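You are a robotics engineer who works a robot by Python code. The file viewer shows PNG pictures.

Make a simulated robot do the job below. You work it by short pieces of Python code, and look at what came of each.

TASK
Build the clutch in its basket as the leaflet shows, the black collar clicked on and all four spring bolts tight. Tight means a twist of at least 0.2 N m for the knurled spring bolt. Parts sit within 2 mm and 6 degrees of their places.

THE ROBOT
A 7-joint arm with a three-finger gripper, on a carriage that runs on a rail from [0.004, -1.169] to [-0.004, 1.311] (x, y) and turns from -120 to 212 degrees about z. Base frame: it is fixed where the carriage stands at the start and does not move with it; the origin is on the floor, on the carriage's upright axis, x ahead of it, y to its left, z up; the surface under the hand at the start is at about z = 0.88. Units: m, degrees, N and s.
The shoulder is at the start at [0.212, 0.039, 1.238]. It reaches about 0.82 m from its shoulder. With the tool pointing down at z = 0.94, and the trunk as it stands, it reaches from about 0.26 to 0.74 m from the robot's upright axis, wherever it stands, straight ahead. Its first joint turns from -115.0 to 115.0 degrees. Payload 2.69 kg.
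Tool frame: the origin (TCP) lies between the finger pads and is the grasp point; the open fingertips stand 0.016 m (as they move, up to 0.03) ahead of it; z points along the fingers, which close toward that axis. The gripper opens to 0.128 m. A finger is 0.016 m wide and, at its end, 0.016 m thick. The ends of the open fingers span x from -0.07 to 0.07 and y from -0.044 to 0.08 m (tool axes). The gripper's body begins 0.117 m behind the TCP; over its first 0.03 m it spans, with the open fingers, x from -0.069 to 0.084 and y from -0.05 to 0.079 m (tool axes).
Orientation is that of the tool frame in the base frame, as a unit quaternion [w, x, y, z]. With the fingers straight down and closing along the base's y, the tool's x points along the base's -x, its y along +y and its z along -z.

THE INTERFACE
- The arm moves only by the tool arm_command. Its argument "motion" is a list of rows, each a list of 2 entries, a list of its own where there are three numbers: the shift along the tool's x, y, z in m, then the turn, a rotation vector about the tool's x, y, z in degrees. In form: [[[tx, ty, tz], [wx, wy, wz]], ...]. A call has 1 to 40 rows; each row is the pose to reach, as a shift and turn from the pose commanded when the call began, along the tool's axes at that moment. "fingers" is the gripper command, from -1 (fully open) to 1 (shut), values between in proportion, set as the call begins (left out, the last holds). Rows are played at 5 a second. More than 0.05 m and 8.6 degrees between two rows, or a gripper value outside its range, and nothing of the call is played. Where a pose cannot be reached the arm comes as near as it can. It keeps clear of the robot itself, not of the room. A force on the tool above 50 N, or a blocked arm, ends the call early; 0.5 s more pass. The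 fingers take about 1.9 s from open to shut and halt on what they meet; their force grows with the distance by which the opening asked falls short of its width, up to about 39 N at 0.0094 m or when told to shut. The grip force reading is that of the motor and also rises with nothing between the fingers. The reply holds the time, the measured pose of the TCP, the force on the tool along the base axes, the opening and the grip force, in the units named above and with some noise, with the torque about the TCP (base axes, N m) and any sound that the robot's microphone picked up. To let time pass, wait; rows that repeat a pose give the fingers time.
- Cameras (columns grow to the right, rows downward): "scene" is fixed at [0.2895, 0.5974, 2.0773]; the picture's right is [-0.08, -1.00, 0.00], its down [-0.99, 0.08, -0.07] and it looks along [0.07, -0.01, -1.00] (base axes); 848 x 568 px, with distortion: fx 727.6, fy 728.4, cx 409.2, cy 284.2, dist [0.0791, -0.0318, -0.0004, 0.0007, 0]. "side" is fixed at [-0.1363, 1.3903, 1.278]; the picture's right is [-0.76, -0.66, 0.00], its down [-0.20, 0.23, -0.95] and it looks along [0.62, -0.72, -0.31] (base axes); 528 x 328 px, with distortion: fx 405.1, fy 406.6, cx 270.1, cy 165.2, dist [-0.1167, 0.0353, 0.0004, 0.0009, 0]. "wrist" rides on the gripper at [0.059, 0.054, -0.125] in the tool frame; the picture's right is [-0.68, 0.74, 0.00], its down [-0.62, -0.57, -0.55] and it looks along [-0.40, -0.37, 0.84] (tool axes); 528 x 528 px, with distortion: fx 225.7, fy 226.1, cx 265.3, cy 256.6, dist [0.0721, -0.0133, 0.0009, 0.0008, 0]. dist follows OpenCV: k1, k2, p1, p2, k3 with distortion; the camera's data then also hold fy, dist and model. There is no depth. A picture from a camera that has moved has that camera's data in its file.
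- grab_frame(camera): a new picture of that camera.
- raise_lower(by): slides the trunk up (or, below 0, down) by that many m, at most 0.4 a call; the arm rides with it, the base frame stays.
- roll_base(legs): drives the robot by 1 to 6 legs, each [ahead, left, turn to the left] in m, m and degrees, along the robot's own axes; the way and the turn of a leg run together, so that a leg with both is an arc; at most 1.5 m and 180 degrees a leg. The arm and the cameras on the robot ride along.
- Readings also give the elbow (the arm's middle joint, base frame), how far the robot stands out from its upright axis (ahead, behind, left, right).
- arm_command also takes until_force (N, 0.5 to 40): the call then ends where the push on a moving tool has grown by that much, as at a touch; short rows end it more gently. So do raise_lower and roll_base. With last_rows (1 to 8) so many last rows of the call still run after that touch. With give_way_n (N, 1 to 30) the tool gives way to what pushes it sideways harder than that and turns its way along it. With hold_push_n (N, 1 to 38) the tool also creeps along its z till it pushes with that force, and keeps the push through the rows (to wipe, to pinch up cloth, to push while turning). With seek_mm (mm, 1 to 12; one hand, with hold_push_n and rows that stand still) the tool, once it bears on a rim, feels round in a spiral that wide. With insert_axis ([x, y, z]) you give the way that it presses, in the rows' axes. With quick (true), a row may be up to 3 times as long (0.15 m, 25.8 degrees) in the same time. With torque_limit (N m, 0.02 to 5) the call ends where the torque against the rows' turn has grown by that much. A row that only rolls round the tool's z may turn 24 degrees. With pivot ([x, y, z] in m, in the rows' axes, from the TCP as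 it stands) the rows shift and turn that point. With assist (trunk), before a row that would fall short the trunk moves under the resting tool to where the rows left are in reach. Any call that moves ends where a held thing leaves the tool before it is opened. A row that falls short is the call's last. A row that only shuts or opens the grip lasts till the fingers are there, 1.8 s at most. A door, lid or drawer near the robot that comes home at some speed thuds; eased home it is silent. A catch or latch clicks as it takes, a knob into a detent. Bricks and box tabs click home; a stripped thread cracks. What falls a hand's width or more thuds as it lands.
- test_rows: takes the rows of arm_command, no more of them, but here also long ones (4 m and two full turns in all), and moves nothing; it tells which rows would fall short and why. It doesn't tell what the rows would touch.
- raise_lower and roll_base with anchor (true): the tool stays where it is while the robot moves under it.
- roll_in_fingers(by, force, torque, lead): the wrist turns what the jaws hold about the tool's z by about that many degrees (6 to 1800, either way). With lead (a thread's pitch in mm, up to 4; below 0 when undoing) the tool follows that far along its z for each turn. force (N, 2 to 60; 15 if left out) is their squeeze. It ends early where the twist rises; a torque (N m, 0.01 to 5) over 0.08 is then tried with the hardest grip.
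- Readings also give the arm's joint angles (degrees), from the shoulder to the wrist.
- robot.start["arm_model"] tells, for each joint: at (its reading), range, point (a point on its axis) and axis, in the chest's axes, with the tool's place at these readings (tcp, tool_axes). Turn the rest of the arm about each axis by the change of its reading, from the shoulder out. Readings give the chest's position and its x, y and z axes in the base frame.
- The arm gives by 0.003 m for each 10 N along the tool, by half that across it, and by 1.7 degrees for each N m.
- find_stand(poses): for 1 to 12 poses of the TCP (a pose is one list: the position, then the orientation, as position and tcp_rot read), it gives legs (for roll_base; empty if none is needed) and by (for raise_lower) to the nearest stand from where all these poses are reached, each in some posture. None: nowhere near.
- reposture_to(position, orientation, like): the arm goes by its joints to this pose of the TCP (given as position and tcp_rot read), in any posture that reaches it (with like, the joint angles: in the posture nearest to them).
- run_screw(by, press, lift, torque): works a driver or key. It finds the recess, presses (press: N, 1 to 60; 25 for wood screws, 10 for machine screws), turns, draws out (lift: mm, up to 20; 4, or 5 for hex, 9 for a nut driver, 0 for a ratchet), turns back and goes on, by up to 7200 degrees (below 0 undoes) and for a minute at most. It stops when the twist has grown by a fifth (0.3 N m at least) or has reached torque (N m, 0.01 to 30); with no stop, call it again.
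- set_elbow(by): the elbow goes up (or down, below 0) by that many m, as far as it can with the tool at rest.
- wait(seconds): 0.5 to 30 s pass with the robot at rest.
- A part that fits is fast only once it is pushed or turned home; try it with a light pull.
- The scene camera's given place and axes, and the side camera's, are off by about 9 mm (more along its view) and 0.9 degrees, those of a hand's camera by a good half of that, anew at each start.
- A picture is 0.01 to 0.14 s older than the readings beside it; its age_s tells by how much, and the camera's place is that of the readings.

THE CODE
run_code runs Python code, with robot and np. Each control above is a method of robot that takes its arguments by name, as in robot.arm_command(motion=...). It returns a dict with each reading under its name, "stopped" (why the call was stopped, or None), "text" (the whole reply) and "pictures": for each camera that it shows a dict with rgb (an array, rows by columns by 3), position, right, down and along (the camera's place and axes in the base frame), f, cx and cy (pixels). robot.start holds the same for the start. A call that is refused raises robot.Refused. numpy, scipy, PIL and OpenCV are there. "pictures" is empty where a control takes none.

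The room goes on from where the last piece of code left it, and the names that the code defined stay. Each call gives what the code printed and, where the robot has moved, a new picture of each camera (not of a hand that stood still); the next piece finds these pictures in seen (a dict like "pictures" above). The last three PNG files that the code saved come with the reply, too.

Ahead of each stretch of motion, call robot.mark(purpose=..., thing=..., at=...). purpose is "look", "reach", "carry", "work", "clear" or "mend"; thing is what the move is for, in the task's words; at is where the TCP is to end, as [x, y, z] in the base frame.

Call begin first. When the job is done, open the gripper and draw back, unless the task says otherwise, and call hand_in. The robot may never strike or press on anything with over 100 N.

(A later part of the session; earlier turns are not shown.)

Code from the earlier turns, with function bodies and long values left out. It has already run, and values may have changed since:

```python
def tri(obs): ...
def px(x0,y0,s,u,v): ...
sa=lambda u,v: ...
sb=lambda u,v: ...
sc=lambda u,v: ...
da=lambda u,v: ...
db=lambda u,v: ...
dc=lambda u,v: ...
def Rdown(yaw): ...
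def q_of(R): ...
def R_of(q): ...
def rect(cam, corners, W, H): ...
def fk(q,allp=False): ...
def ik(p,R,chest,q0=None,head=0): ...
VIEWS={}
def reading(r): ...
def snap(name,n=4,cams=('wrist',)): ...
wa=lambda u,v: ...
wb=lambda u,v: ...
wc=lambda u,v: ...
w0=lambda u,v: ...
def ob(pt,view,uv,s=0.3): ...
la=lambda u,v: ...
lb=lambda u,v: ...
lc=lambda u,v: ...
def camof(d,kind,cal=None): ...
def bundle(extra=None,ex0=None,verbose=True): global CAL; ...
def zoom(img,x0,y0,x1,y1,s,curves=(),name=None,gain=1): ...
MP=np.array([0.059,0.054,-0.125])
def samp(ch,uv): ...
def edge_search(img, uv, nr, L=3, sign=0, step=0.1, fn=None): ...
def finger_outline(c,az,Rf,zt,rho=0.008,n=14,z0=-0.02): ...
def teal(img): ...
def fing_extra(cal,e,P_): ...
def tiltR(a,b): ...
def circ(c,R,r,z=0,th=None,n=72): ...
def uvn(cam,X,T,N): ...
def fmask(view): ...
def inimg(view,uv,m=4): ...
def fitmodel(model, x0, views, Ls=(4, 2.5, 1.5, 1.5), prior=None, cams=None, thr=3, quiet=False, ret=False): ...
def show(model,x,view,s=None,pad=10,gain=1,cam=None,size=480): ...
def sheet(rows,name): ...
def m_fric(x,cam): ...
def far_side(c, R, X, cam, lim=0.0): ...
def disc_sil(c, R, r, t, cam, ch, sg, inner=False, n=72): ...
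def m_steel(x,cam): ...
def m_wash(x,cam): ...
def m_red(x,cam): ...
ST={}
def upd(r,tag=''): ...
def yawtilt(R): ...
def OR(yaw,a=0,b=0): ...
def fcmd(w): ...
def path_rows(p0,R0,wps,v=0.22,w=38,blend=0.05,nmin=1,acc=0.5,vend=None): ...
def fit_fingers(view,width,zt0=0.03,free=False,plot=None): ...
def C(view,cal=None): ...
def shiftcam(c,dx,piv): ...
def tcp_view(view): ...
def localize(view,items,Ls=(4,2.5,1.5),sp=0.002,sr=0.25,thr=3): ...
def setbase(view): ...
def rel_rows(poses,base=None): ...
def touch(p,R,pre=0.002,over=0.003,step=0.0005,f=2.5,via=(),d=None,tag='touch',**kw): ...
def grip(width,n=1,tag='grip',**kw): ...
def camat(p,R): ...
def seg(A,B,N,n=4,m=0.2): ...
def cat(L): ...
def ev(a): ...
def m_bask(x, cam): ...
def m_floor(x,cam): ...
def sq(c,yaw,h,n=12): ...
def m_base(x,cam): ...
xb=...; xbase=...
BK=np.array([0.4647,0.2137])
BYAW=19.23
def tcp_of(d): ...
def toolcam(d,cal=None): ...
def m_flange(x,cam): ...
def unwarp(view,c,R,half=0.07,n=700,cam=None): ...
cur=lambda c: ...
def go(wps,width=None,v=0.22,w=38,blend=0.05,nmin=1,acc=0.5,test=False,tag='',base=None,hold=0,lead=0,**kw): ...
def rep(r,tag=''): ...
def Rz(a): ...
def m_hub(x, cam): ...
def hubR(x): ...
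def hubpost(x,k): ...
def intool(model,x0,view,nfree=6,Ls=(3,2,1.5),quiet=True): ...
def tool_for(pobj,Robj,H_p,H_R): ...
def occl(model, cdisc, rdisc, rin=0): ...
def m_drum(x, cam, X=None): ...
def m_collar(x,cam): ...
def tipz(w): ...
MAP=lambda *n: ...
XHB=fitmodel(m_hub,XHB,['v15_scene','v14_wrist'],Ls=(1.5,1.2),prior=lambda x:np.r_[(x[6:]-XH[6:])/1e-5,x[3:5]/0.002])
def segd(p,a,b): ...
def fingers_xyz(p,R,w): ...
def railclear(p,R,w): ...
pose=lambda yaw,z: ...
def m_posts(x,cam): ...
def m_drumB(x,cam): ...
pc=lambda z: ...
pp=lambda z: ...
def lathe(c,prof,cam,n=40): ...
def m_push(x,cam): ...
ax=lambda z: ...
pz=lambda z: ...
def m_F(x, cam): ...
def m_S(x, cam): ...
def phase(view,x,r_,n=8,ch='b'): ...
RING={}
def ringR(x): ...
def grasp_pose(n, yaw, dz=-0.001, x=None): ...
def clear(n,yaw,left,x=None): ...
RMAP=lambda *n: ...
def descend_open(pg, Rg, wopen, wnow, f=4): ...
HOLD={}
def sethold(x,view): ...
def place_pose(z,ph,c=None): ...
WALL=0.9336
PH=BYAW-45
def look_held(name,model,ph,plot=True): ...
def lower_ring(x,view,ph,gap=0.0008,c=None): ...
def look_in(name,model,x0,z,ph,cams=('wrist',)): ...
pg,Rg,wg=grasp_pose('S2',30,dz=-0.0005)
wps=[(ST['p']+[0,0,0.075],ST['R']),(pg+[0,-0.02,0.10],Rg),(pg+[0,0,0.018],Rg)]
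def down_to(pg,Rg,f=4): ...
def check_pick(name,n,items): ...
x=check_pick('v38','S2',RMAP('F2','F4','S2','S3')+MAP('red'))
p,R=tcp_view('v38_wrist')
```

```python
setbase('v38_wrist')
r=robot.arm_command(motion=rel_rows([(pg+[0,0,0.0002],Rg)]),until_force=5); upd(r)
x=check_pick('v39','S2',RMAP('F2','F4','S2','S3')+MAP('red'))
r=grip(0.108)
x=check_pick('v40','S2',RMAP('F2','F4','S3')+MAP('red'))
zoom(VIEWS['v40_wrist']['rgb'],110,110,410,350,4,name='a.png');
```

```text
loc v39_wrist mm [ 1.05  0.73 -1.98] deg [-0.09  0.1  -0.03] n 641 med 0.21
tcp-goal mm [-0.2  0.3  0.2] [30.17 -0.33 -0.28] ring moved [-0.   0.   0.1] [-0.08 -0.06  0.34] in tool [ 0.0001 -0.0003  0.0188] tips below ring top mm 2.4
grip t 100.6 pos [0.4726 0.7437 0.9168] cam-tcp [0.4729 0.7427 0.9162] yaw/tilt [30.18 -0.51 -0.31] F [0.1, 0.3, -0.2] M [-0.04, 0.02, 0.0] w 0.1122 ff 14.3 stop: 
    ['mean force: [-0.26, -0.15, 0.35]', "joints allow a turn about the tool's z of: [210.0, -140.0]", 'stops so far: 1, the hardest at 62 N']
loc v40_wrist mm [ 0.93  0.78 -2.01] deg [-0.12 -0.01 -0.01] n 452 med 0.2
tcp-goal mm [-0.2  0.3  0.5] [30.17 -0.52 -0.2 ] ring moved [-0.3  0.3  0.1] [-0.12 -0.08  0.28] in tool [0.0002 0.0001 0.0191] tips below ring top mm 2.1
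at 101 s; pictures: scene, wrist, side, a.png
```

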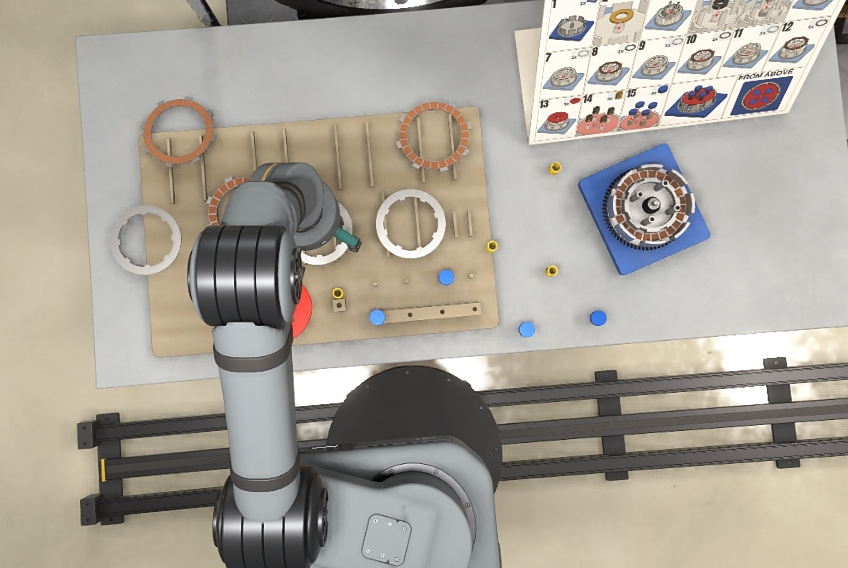

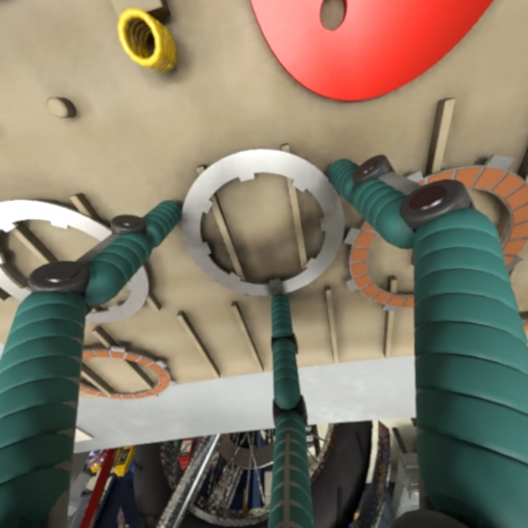

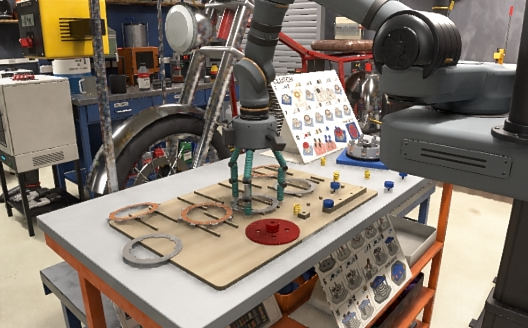

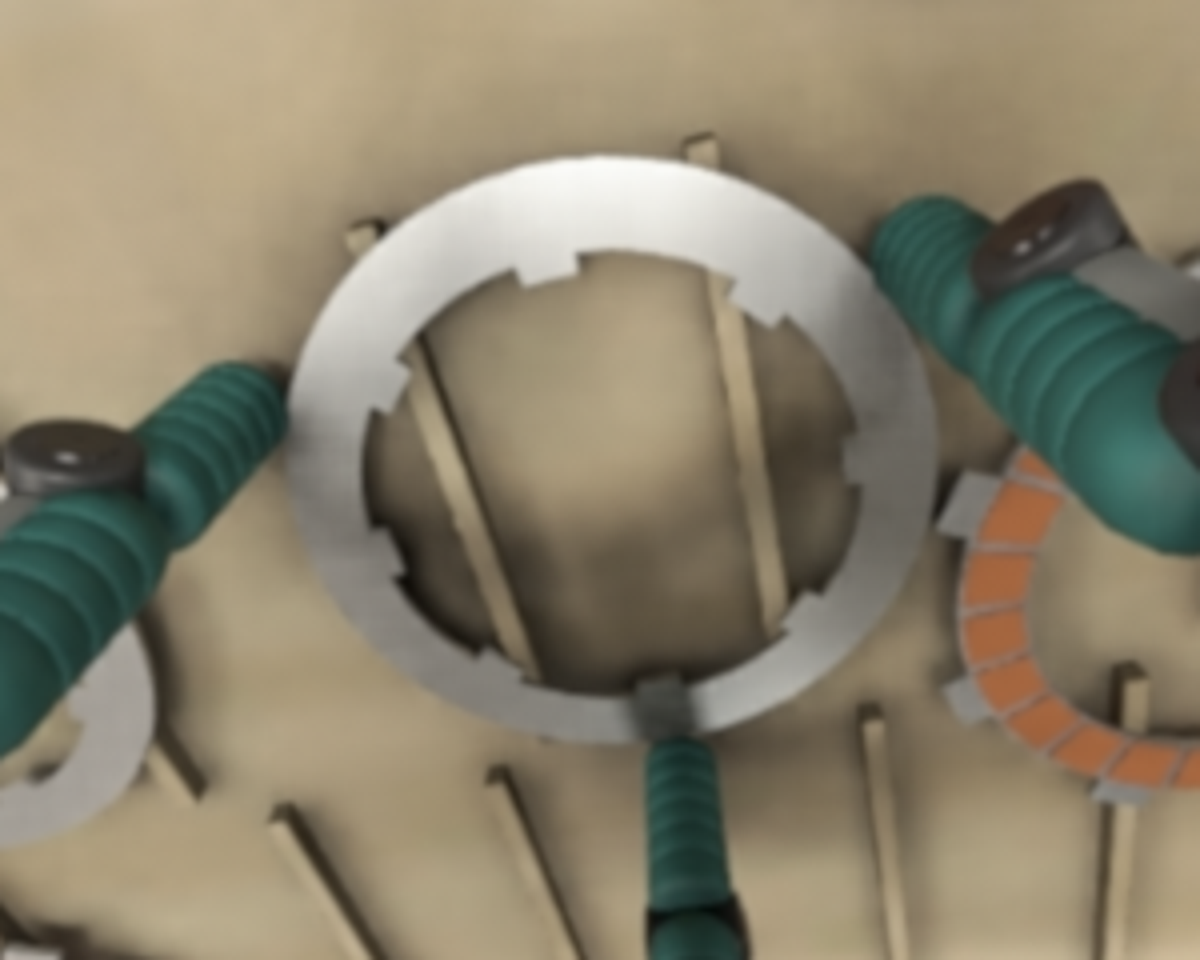

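```python
WALL=0.9346; HYAW=19.4
def carry_ring(x,view,ph,up=0.11,via=()):
    sethold(x,view); setbase(view); zt=WALL+tipz(ST['r']['width'])-HOLD['p'][2]
    p1,R1=place_pose(zt+0.009,ph); print(p1,yawtilt(R1))
    robot.mark(purpose='carry',thing='friction plate' if len(x)==11 else 'steel plate',at=place_pose(zt,ph)[0].tolist())
    wps=[(ST['p']-ST['R'][:,2]*up,ST['R'])]+list(via)+[(p1+[0,0,0.07],R1),(p1,R1)]
    return go(wps,blend=[0.08]+[0.15]*len(via)+[0.035],acc=0.35)
PH=HYAW-45; xs=x.copy()
r=carry_ring(x,'v40_wrist',PH)
x=look_held('v41',m_S,PH)
```

```text
[0.4647 0.2136 0.9652] [ 4.2876 -0.4156  0.0721]
 t 105.0 pos [0.4634 0.214  0.9693] cam-tcp [0.4629 0.2149 0.9661] yaw/tilt [ 4.29 -0.17  0.29] F [-0.6, 0.1, 0.2] M [0.0, -0.01, 0.0] w 0.1122 ff 14.0 stop: 
    ["joints allow a turn about the tool's z of: [260.0, -100.0]", 'stops so far: 1, the hardest at 62 N']
    err mm [-1.9  1.3  0.9] deg [-0.22  0.25  0.01] q [-2.3, 61.5, 63.4, 62.3, -17.3, 63.2, -80.3] rows 19
loc v41_wrist mm [ 0.97 -1.11 -0.22] deg [-0.   -0.23 -0.04] n 110 med 0.3
  med|res| [('v41_wr', 0, 60, 0.1), ('v41_wr', 1, 39, 0.11), ('v41_wr', 2, 56, 0.3)]
tcp [0.4638 0.2138 0.9659] [ 4.2535 -0.397   0.2969] | ring off mm [-1.01  0.15] z 0.9467 tilt [0.2  0.61] phase err 0.07 in tool [0.0003 0.0001 0.0192] was [0.0002 0.0001 0.0191] tips [0.9439 0.9449 0.9441]
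at 105 s; pictures: scene, wrist, side, a.png
```

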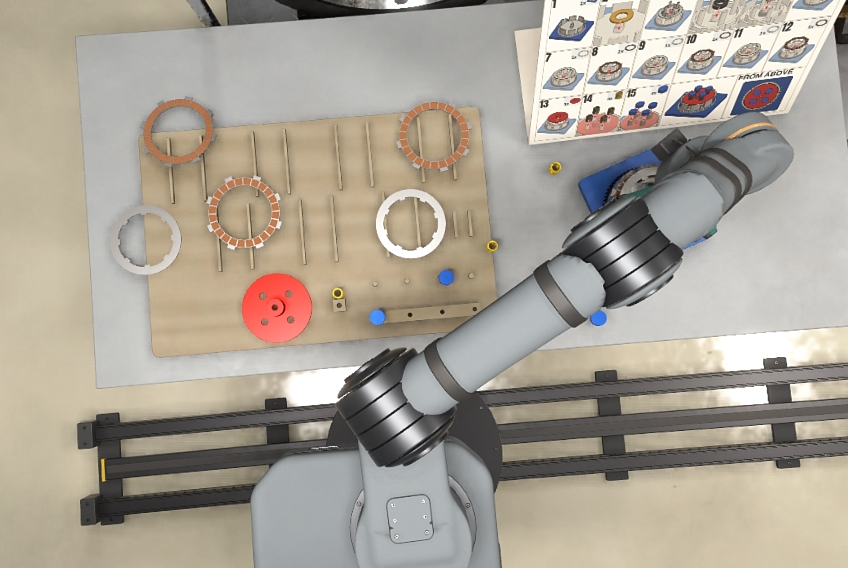

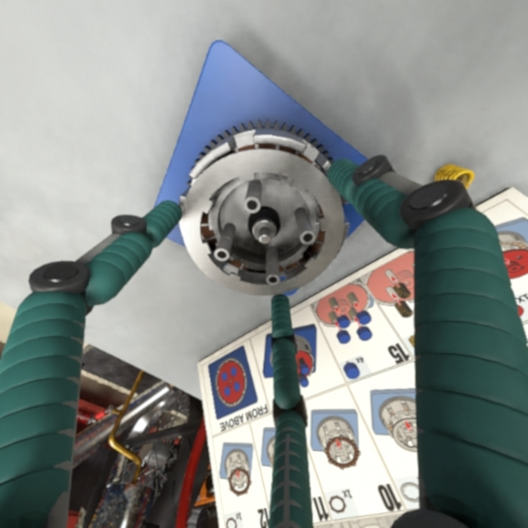

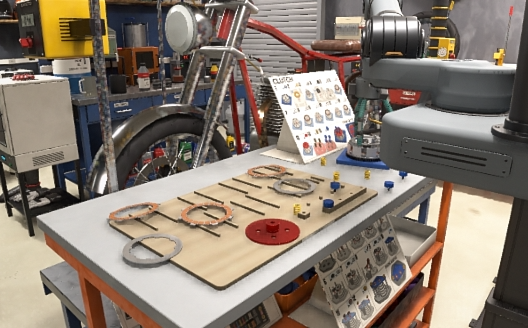

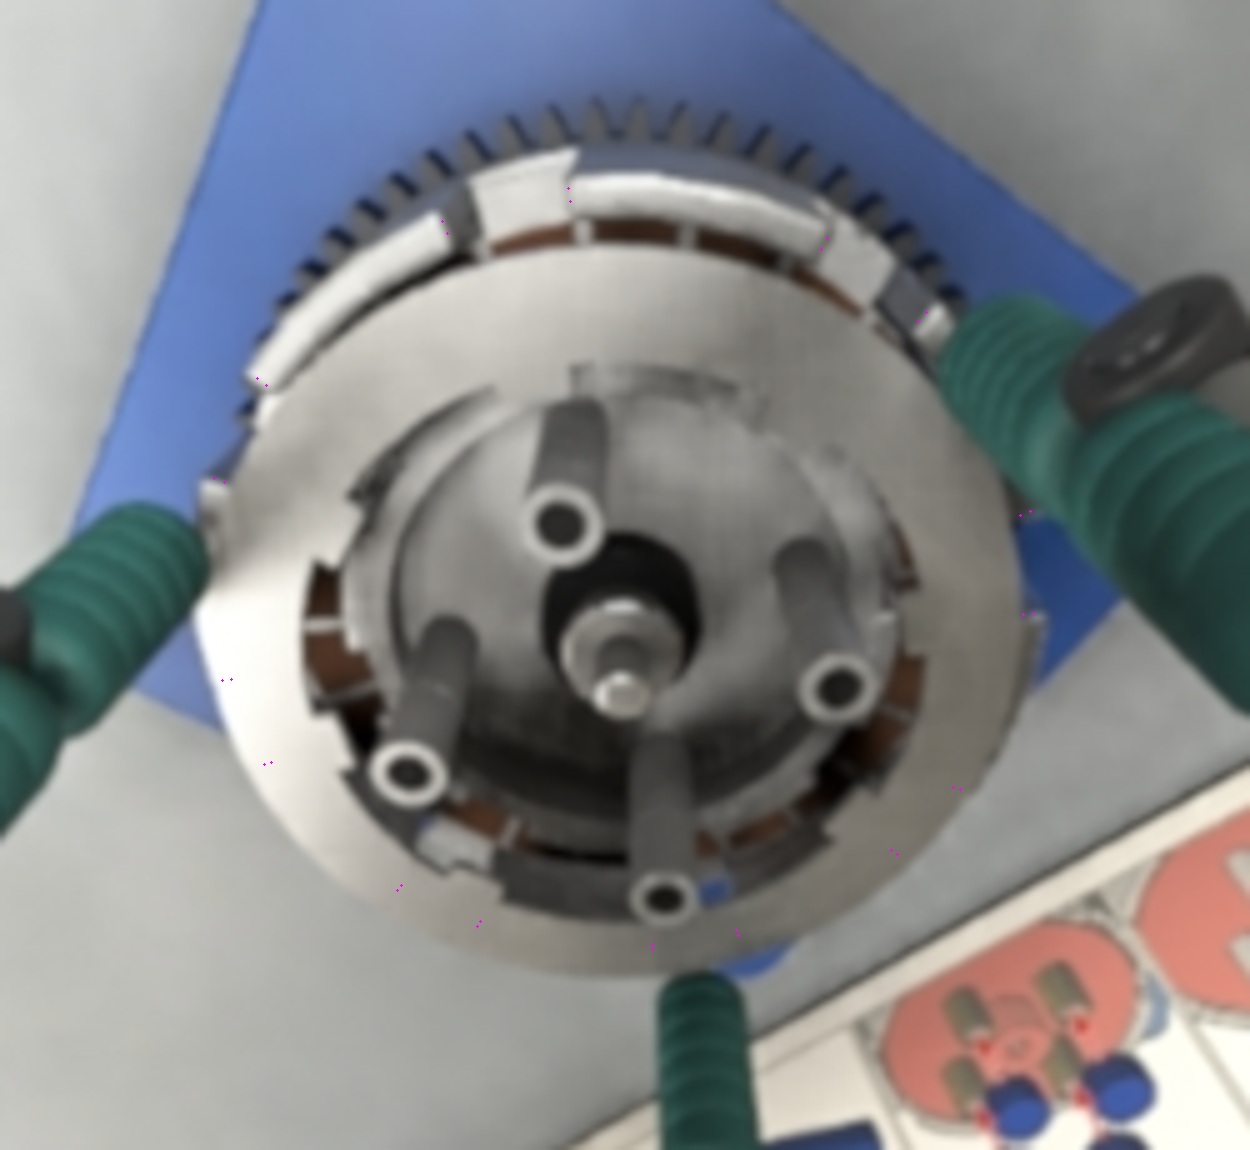

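```python
def camdir(R): d=(R@MP)[:2]; return d/np.linalg.norm(d)
p,R=tcp_view('v41_wrist'); xx=x.copy(); xx[3:5]=np.radians([0.1,0.4])
r=lower_ring(xx,'v41_wrist',PH,gap=0.001,c=BK+0.0002*camdir(R))
x=look_held('v42',m_S,PH)
```

```text
t 106.4 pos [0.4626 0.2145 0.9622] cam-tcp [0.4634 0.2146 0.9589] yaw/tilt [ 4.18 -0.05 -0.08] F [-0.4, -0.3, 1.6] M [-0.02, 0.16, -0.04] w 0.1122 ff 14.7 stop: 
    ["joints allow a turn about the tool's z of: [260.0, -100.0]", 'stops so far: 1, the hardest at 62 N']
loc v42_wrist mm [ 1.19 -1.52 -1.37] deg [ 0.1  -0.06 -0.05] n 140 med 0.29
  med|res| [('v42_wr', 0, 63, 0.21), ('v42_wr', 1, 40, 0.23), ('v42_wr', 2, 55, 0.29)]
tcp [0.4646 0.2131 0.9575] [ 4.1314 -0.1122 -0.1834] | ring off mm [-0.35 -0.45] z 0.9381 tilt [ 0.27 -0.01] phase err -0.02 in tool [0.0003 0.0001 0.0194] was [0.0003 0.0001 0.0192] tips [0.9361 0.9359 0.9357]
at 106 s; pictures: scene, wrist, side, a.png
```

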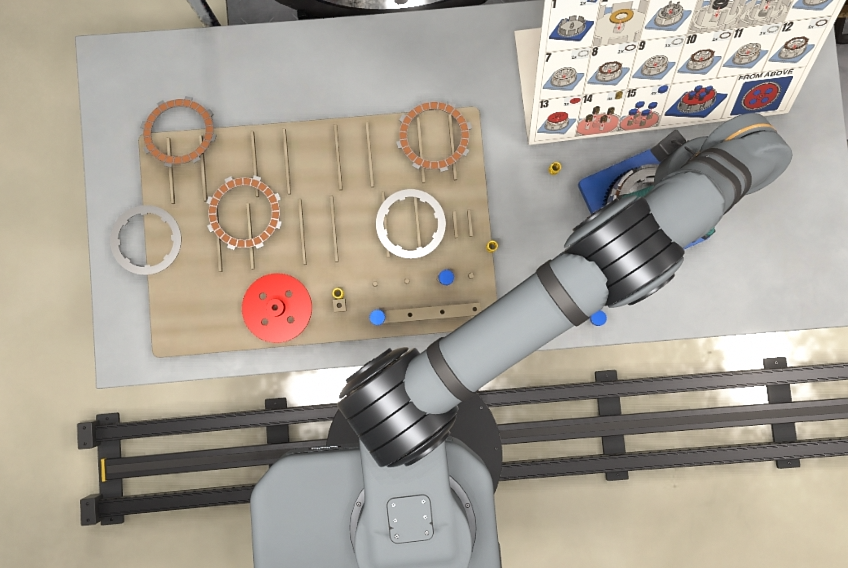

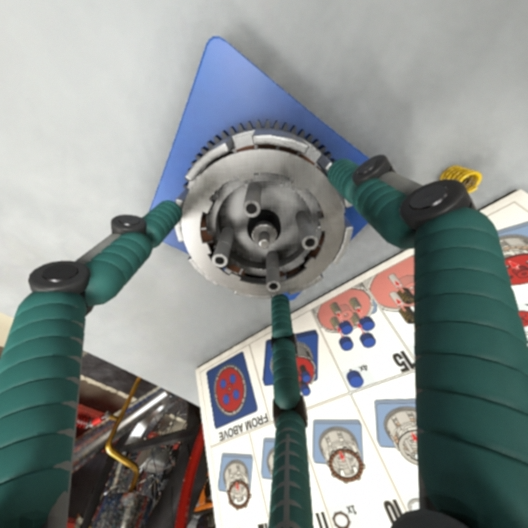

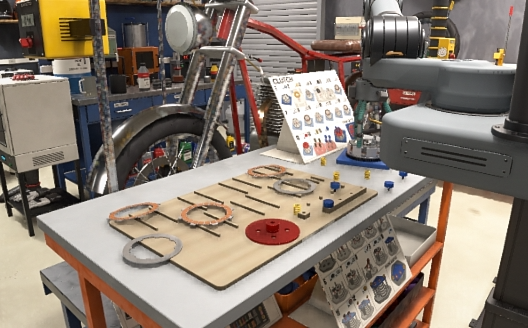

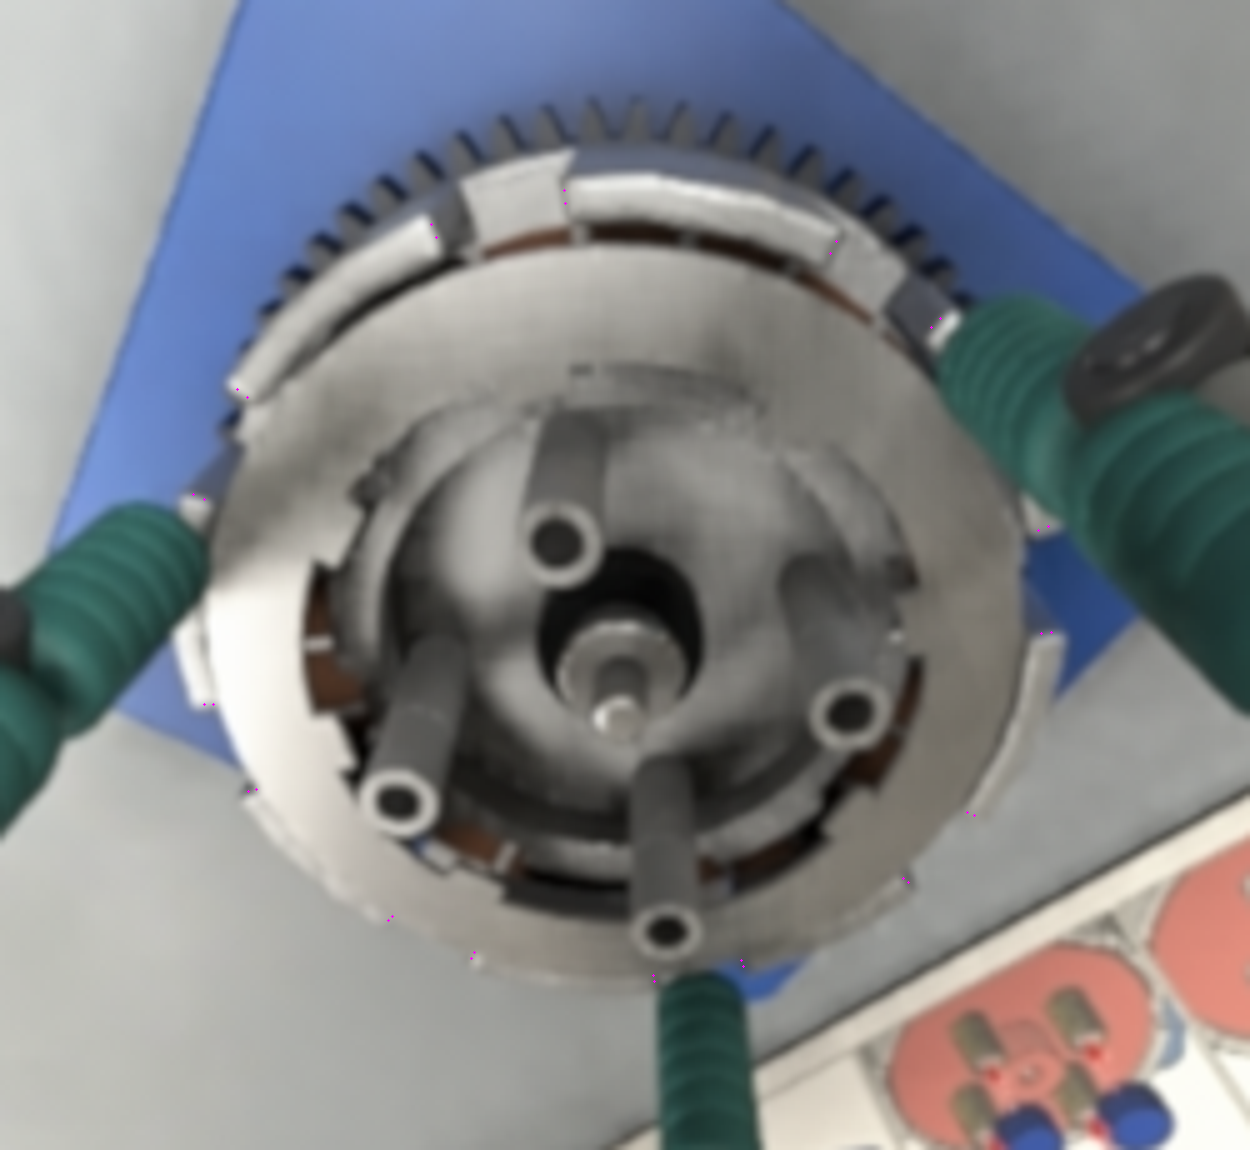

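```python
setbase('v42_wrist')
r=robot.arm_command(motion=rel_rows([(ST['p']+[0.0002,0.0005,0.0006],ST['R'])])); upd(r); rep(r)
x=look_held('v43',m_S,PH,plot=False)
```

```text
t 107.0 pos [0.4625 0.2149 0.9623] cam-tcp [0.4633 0.2151 0.959 ] yaw/tilt [ 4.24 -0.12 -0.04] F [-1.2, -0.3, 1.7] M [-0.19, 0.1, 0.03] w 0.1122 ff 14.4 stop: 
    ["joints allow a turn about the tool's z of: [260.0, -100.0]", 'stops so far: 1, the hardest at 62 N']
loc v43_wrist mm [ 1.13 -1.57 -1.41] deg [ 0.07 -0.1  -0.  ] n 131 med 0.3
  med|res| [('v43_wr', 0, 61, 0.23), ('v43_wr', 1, 39, 0.2), ('v43_wr', 2, 52, 0.27)]
tcp [0.4644 0.2135 0.9576] [ 4.234  -0.2207 -0.1101] | ring off mm [-0.47 -0.06] z 0.9382 tilt [0.15 0.17] phase err 0.0 in tool [0.0003 0.0001 0.0194] was [0.0003 0.0001 0.0192] tips [0.9361 0.9361 0.9357]
at 107 s; pictures: scene, wrist, side
```

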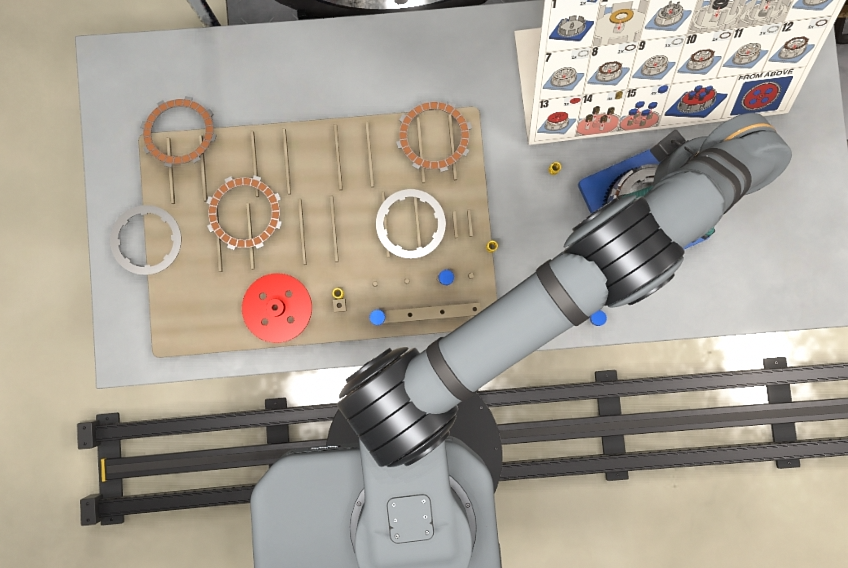

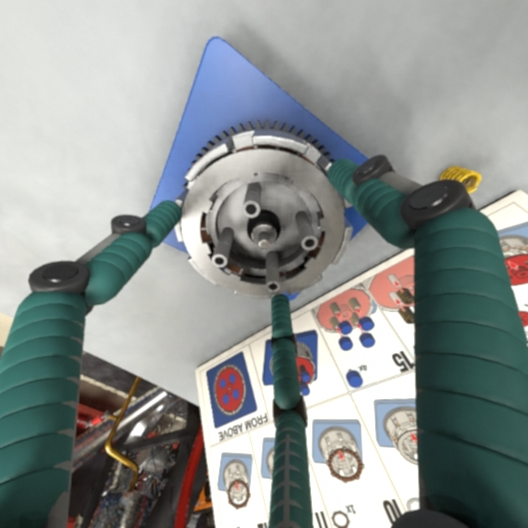

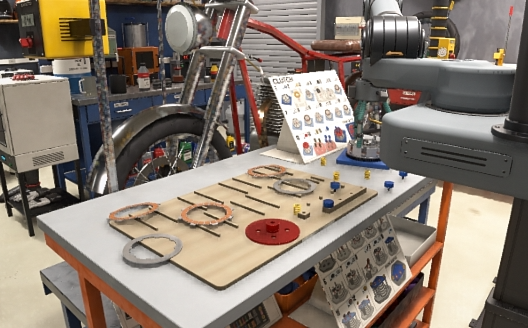

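```python
robot.mark(purpose='clear',thing='steel plate',at=ST['p'].tolist())
r=grip(0.124)
x=look_in('v44',m_S,RING['S2'],0.9164,PH)
```

```text
grip t 107.8 pos [0.4632 0.2148 0.9602] cam-tcp [0.4632 0.214  0.9581] yaw/tilt [ 4.15 -0.22 -0.08] F [0.2, 0.2, 0.9] M [0.01, 0.02, 0.03] w 0.1242 ff 0.0 stop: 
    ['mean force: [0.0, 0.06, 0.13]', "joints allow a turn about the tool's z of: [260.0, -100.0]", 'stops so far: 1, the hardest at 62 N']
loc v44_wrist mm [ 0.96  0.09 -1.72] deg [ 0.09 -0.    0.13] n 225 med 0.31
  med|res| [('v44_wr', 0, 49, 0.21), ('v44_wr', 1, 14, 0.26), ('v44_wr', 2, 8, 0.2)]
ring off mm [-0.24  0.37] z 0.9161 tilt [ 0.67 -0.96] phase err 0.31
at 108 s; pictures: scene, wrist, side, a.png
```

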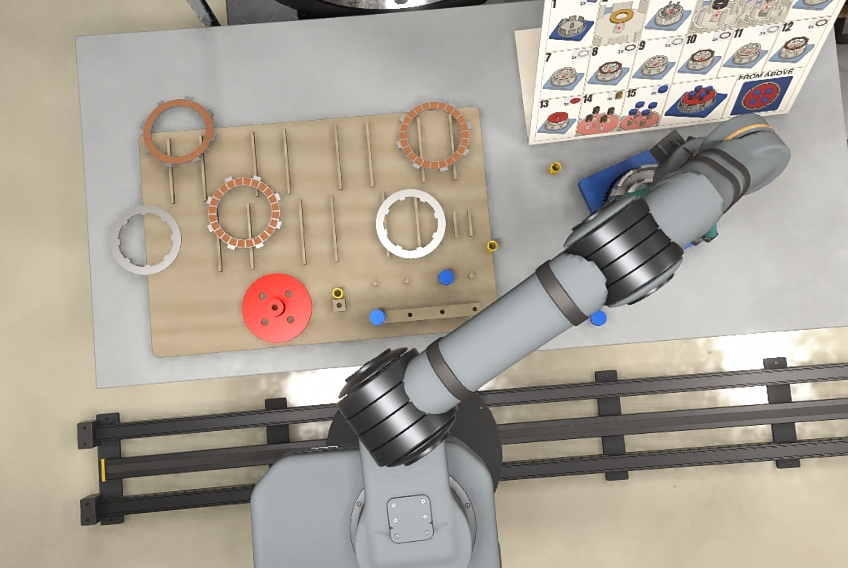

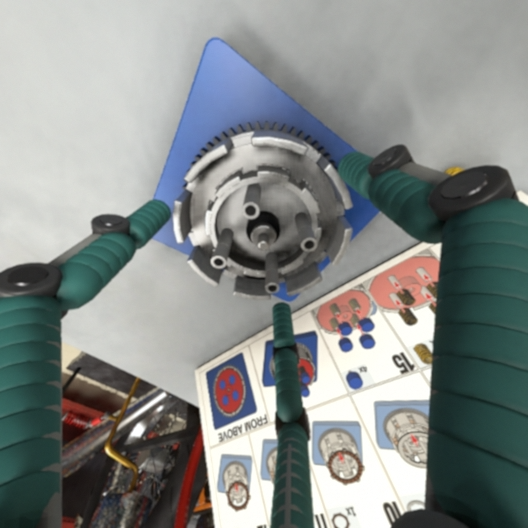

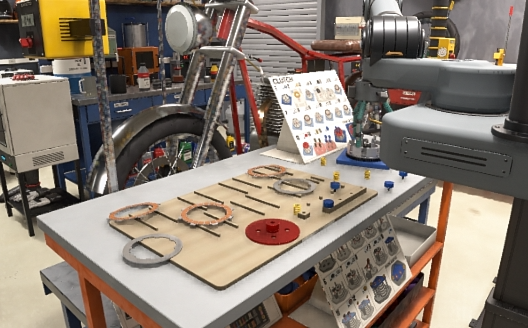

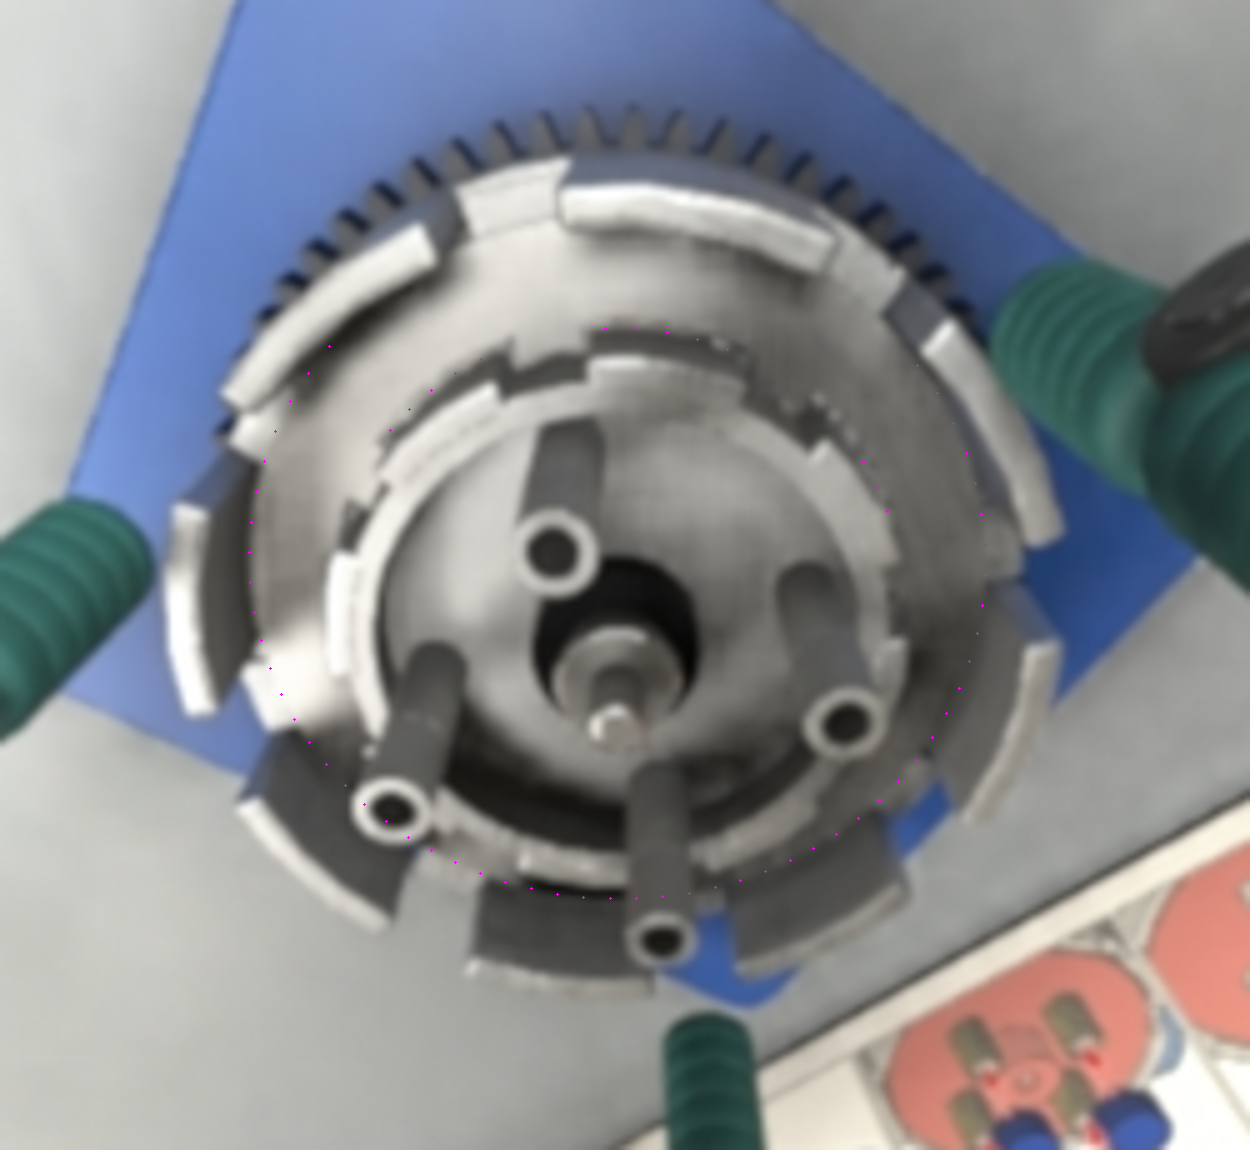

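```python
WALL=0.9357
def to_ring(name,n,yaw,items,frm,wopen,dz=-0.001,via=()):
    global pg,Rg,wg
    setbase(frm); pg,Rg,wg=grasp_pose(n,yaw,dz=dz); print(pg,wg,'rail clearance',railclear(pg,Rg,wopen),railclear(pg,Rg,wg))
    robot.mark(purpose='reach',thing='friction plate' if n[0]=='F' else 'steel plate',at=pg.tolist()); u=-Rg[:,2]
    wps=[(ST['p']+[0,0,0.075],ST['R'])]+list(via)+[(pg+u*0.10+[0,-0.02,0],Rg),(pg+u*0.018,Rg)]
    r=go(wps,width=wopen,blend=[0.03]+[0.15]*len(via)+[0.06])
    snap(name,8,('wrist','scene')); localize(name+'_wrist',items); p,R=tcp_view(name+'_wrist'); print(p-pg,yawtilt(R))
    x=intool(m_F if n[0]=='F' else m_S,RING[n],name+'_wrist'); print('ring vs map',(x-RING[n])[:3]*1000,np.degrees(x[3:6]))
    zoom(VIEWS[name+'_scene']['rgb'],600,155,700,255,8,name='b.png'); return x
x=to_ring('v45','F2',-9.2,RMAP('F2','F4','F1','S1','S3')+MAP('red'),'v44_wrist',0.1235)
```

```text
[0.5079 0.8582 0.9116] 0.11720000000000001 rail clearance [ 6.8 12.6  8.2] [ 6.4 10.6  7.1]
 t 112.4 pos [0.5097 0.859  0.9347] cam-tcp [0.509  0.8605 0.9324] yaw/tilt [-9.76 -0.21  0.45] F [-0.5, -0.1, -0.6] M [0.01, 0.02, -0.03] w 0.1242 ff 0.0 stop: 
    ["joints allow a turn about the tool's z of: [170.0, -190.0]", 'stops so far: 1, the hardest at 62 N']
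    err mm [1.2 2.2 2.8] deg [-0.23 -0.08 -0.56] q [-76.1, 64.5, 57.2, 87.8, -11.3, 40.6, 11.5] rows 20
loc v45_wrist mm [ 1.89 -1.13 -1.61] deg [-0.04 -0.04  0.06] n 801 med 0.22
[0.003  0.0011 0.0192] [-9.7074 -0.2463  0.4946]
ring vs map [0.0171 0.0752 0.0567] [-0.096   0.0749 20.7891]
at 112 s; pictures: scene, wrist, side, b.png
```

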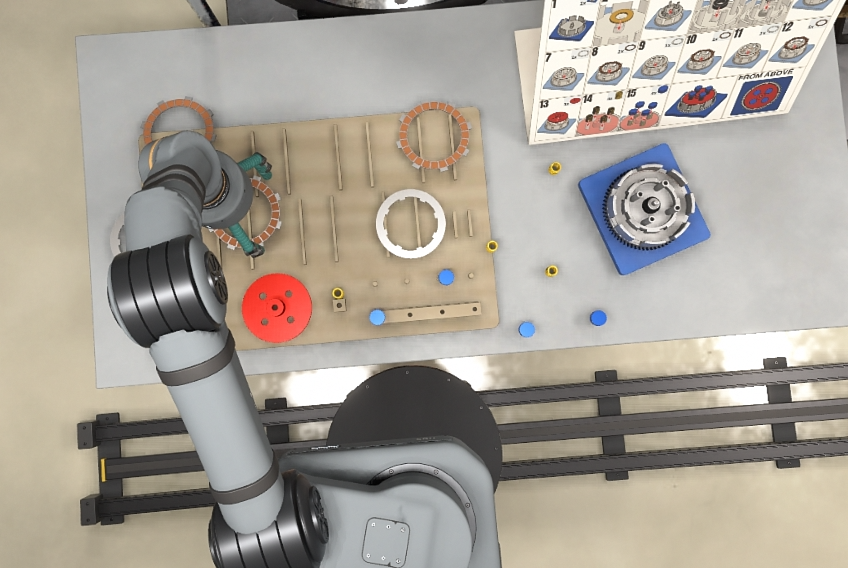

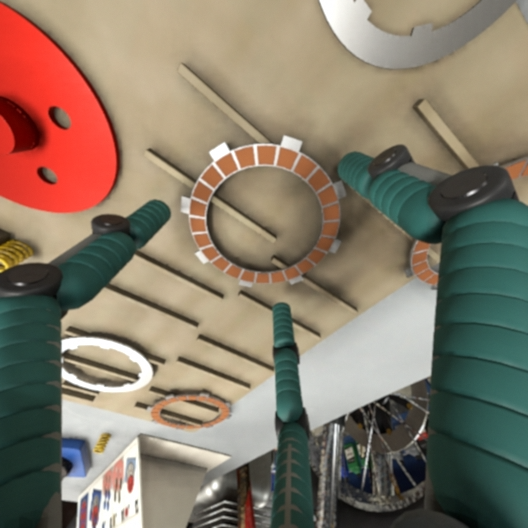

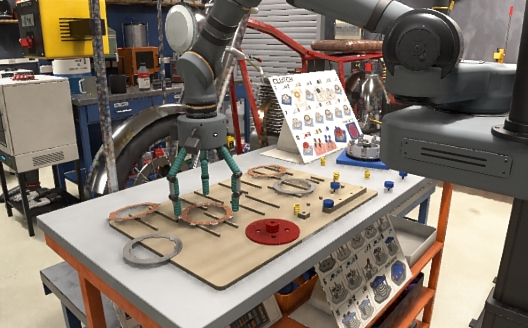

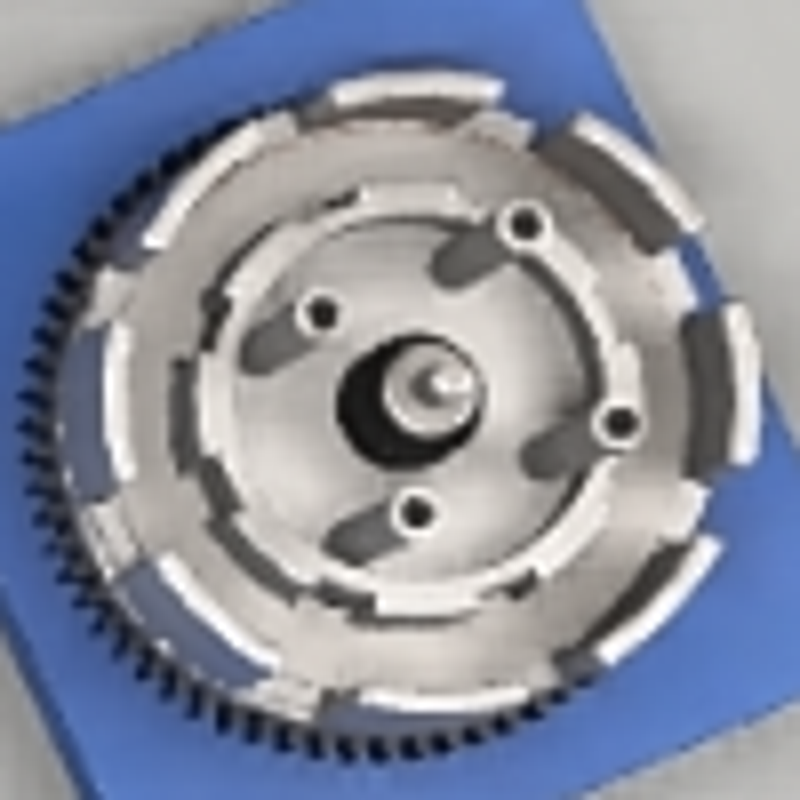

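```python
def pick_ring(n,frm,k,items,lo,hi):
    setbase(frm); r=down_to(pg,Rg)
    x=check_pick('v%d'%k,n,items+RMAP(n)); p,R=tcp_view('v%d_wrist'%k); dep=tipz(wg)-(R.T@(x[:3]-p))[2]
    if r['stopped'] or not(lo<dep<hi) or np.hypot(*(p-pg)[:2])>0.002: print('NOT GRIPPED'); return None
    r=grip(wg-0.0055)
    x=check_pick('v%d'%(k+1),n,items); zoom(VIEWS['v%d_wrist'%(k+1)]['rgb'],110,110,410,350,3,name='c.png')
    if abs(r['width']-wg)>0.002 or r['finger_force']<8: print('GRIP?'); return None
    return x
x=pick_ring('F2','v45_wrist',46,RMAP('F4','F1','S1','S3')+MAP('red'),0.0025,0.0055)
if x is not None:
    PH=BYAW; r=carry_ring(x,'v47_wrist',PH); x=look_held('v48',m_F,PH)
```

```text
t 113.9 pos [0.5059 0.8581 0.9143] cam-tcp [0.5073 0.8584 0.9127] yaw/tilt [-9.21 -0.36 -0.11] F [-0.7, 1.2, -0.3] M [0.0, 0.01, 0.02] w 0.1242 ff 0.1 stop: 
    ["joints allow a turn about the tool's z of: [170.0, -190.0]", 'stops so far: 1, the hardest at 62 N']
loc v46_wrist mm [-0.11 -0.43 -1.17] deg [-0.07  0.05  0.01] n 735 med 0.22
tcp-goal mm [-0.7 -0.3 -0.1] [-9.2  -0.31 -0.04] ring moved [-0.   0.1  0.1] [-0.16  0.08 20.8 ] in tool [-0.0039  0.0023  0.0158] tips below ring top mm 4.2
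grip t 114.7 pos [0.506  0.8582 0.9147] cam-tcp [0.5075 0.8586 0.9131] yaw/tilt [-9.23 -0.4  -0.1 ] F [0.6, 0.7, 0.4] M [0.0, 0.01, 0.01] w 0.1169 ff 16.5 stop: 
    ['mean force: [-0.17, -0.07, 0.29]', "joints allow a turn about the tool's z of: [170.0, -190.0]", 'stops so far: 1, the hardest at 62 N']
loc v47_wrist mm [ 0.52  0.26 -2.  ] deg [-0.25  0.01 -0.1 ] n 424 med 0.31
tcp-goal mm [ 0.1  0.6 -0.5] [-9.33 -0.39  0.15] ring moved [ 0.2  0.6 -0.6] [-0.1   0.25 20.75] in tool [-0.0034  0.0019  0.0162] tips below ring top mm 3.8
[0.4609 0.2125 0.9648] [-10.8458  -0.2856  -0.0917]
 t 119.4 pos [0.4632 0.2097 0.9664] cam-tcp [0.4641 0.21   0.9642] yaw/tilt [-10.42  -0.04   0.06] F [0.1, -0.8, 0.0] M [0.03, -0.01, -0.01] w 0.1169 ff 16.3 stop: 
    ["joints allow a turn about the tool's z of: [250.0, -110.0]", 'stops so far: 1, the hardest at 62 N']
    err mm [ 3.1 -2.5 -0.6] deg [-0.15  0.24  0.42] q [-1.1, 60.2, 64.6, 60.4, -17.6, 64.5, -66.1] rows 21
loc v48_wrist mm [ 1.09 -0.65 -1.28] deg [ 0.05 -0.04  0.03] n 136 med 0.29
  med|res| [('v48_wr', 0, 67, 0.1), ('v48_wr', 1, 72, 0.1), ('v48_wr', 2, 96, 0.2), ('v48_wr', 3, 33, 0.13)]
tcp [0.4651 0.2093 0.9629] [-10.3869  -0.0811   0.0148] | ring off mm [ 4.09 -3.09] z 0.947 tilt [0.49 0.  ] phase err 0.41 in tool [-0.0033  0.0019  0.0159] was [-0.0034  0.0019  0.0162] tips [0.9428 0.9429 0.9427]
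at 119 s; pictures: scene, wrist, side, c.png, a.png
```

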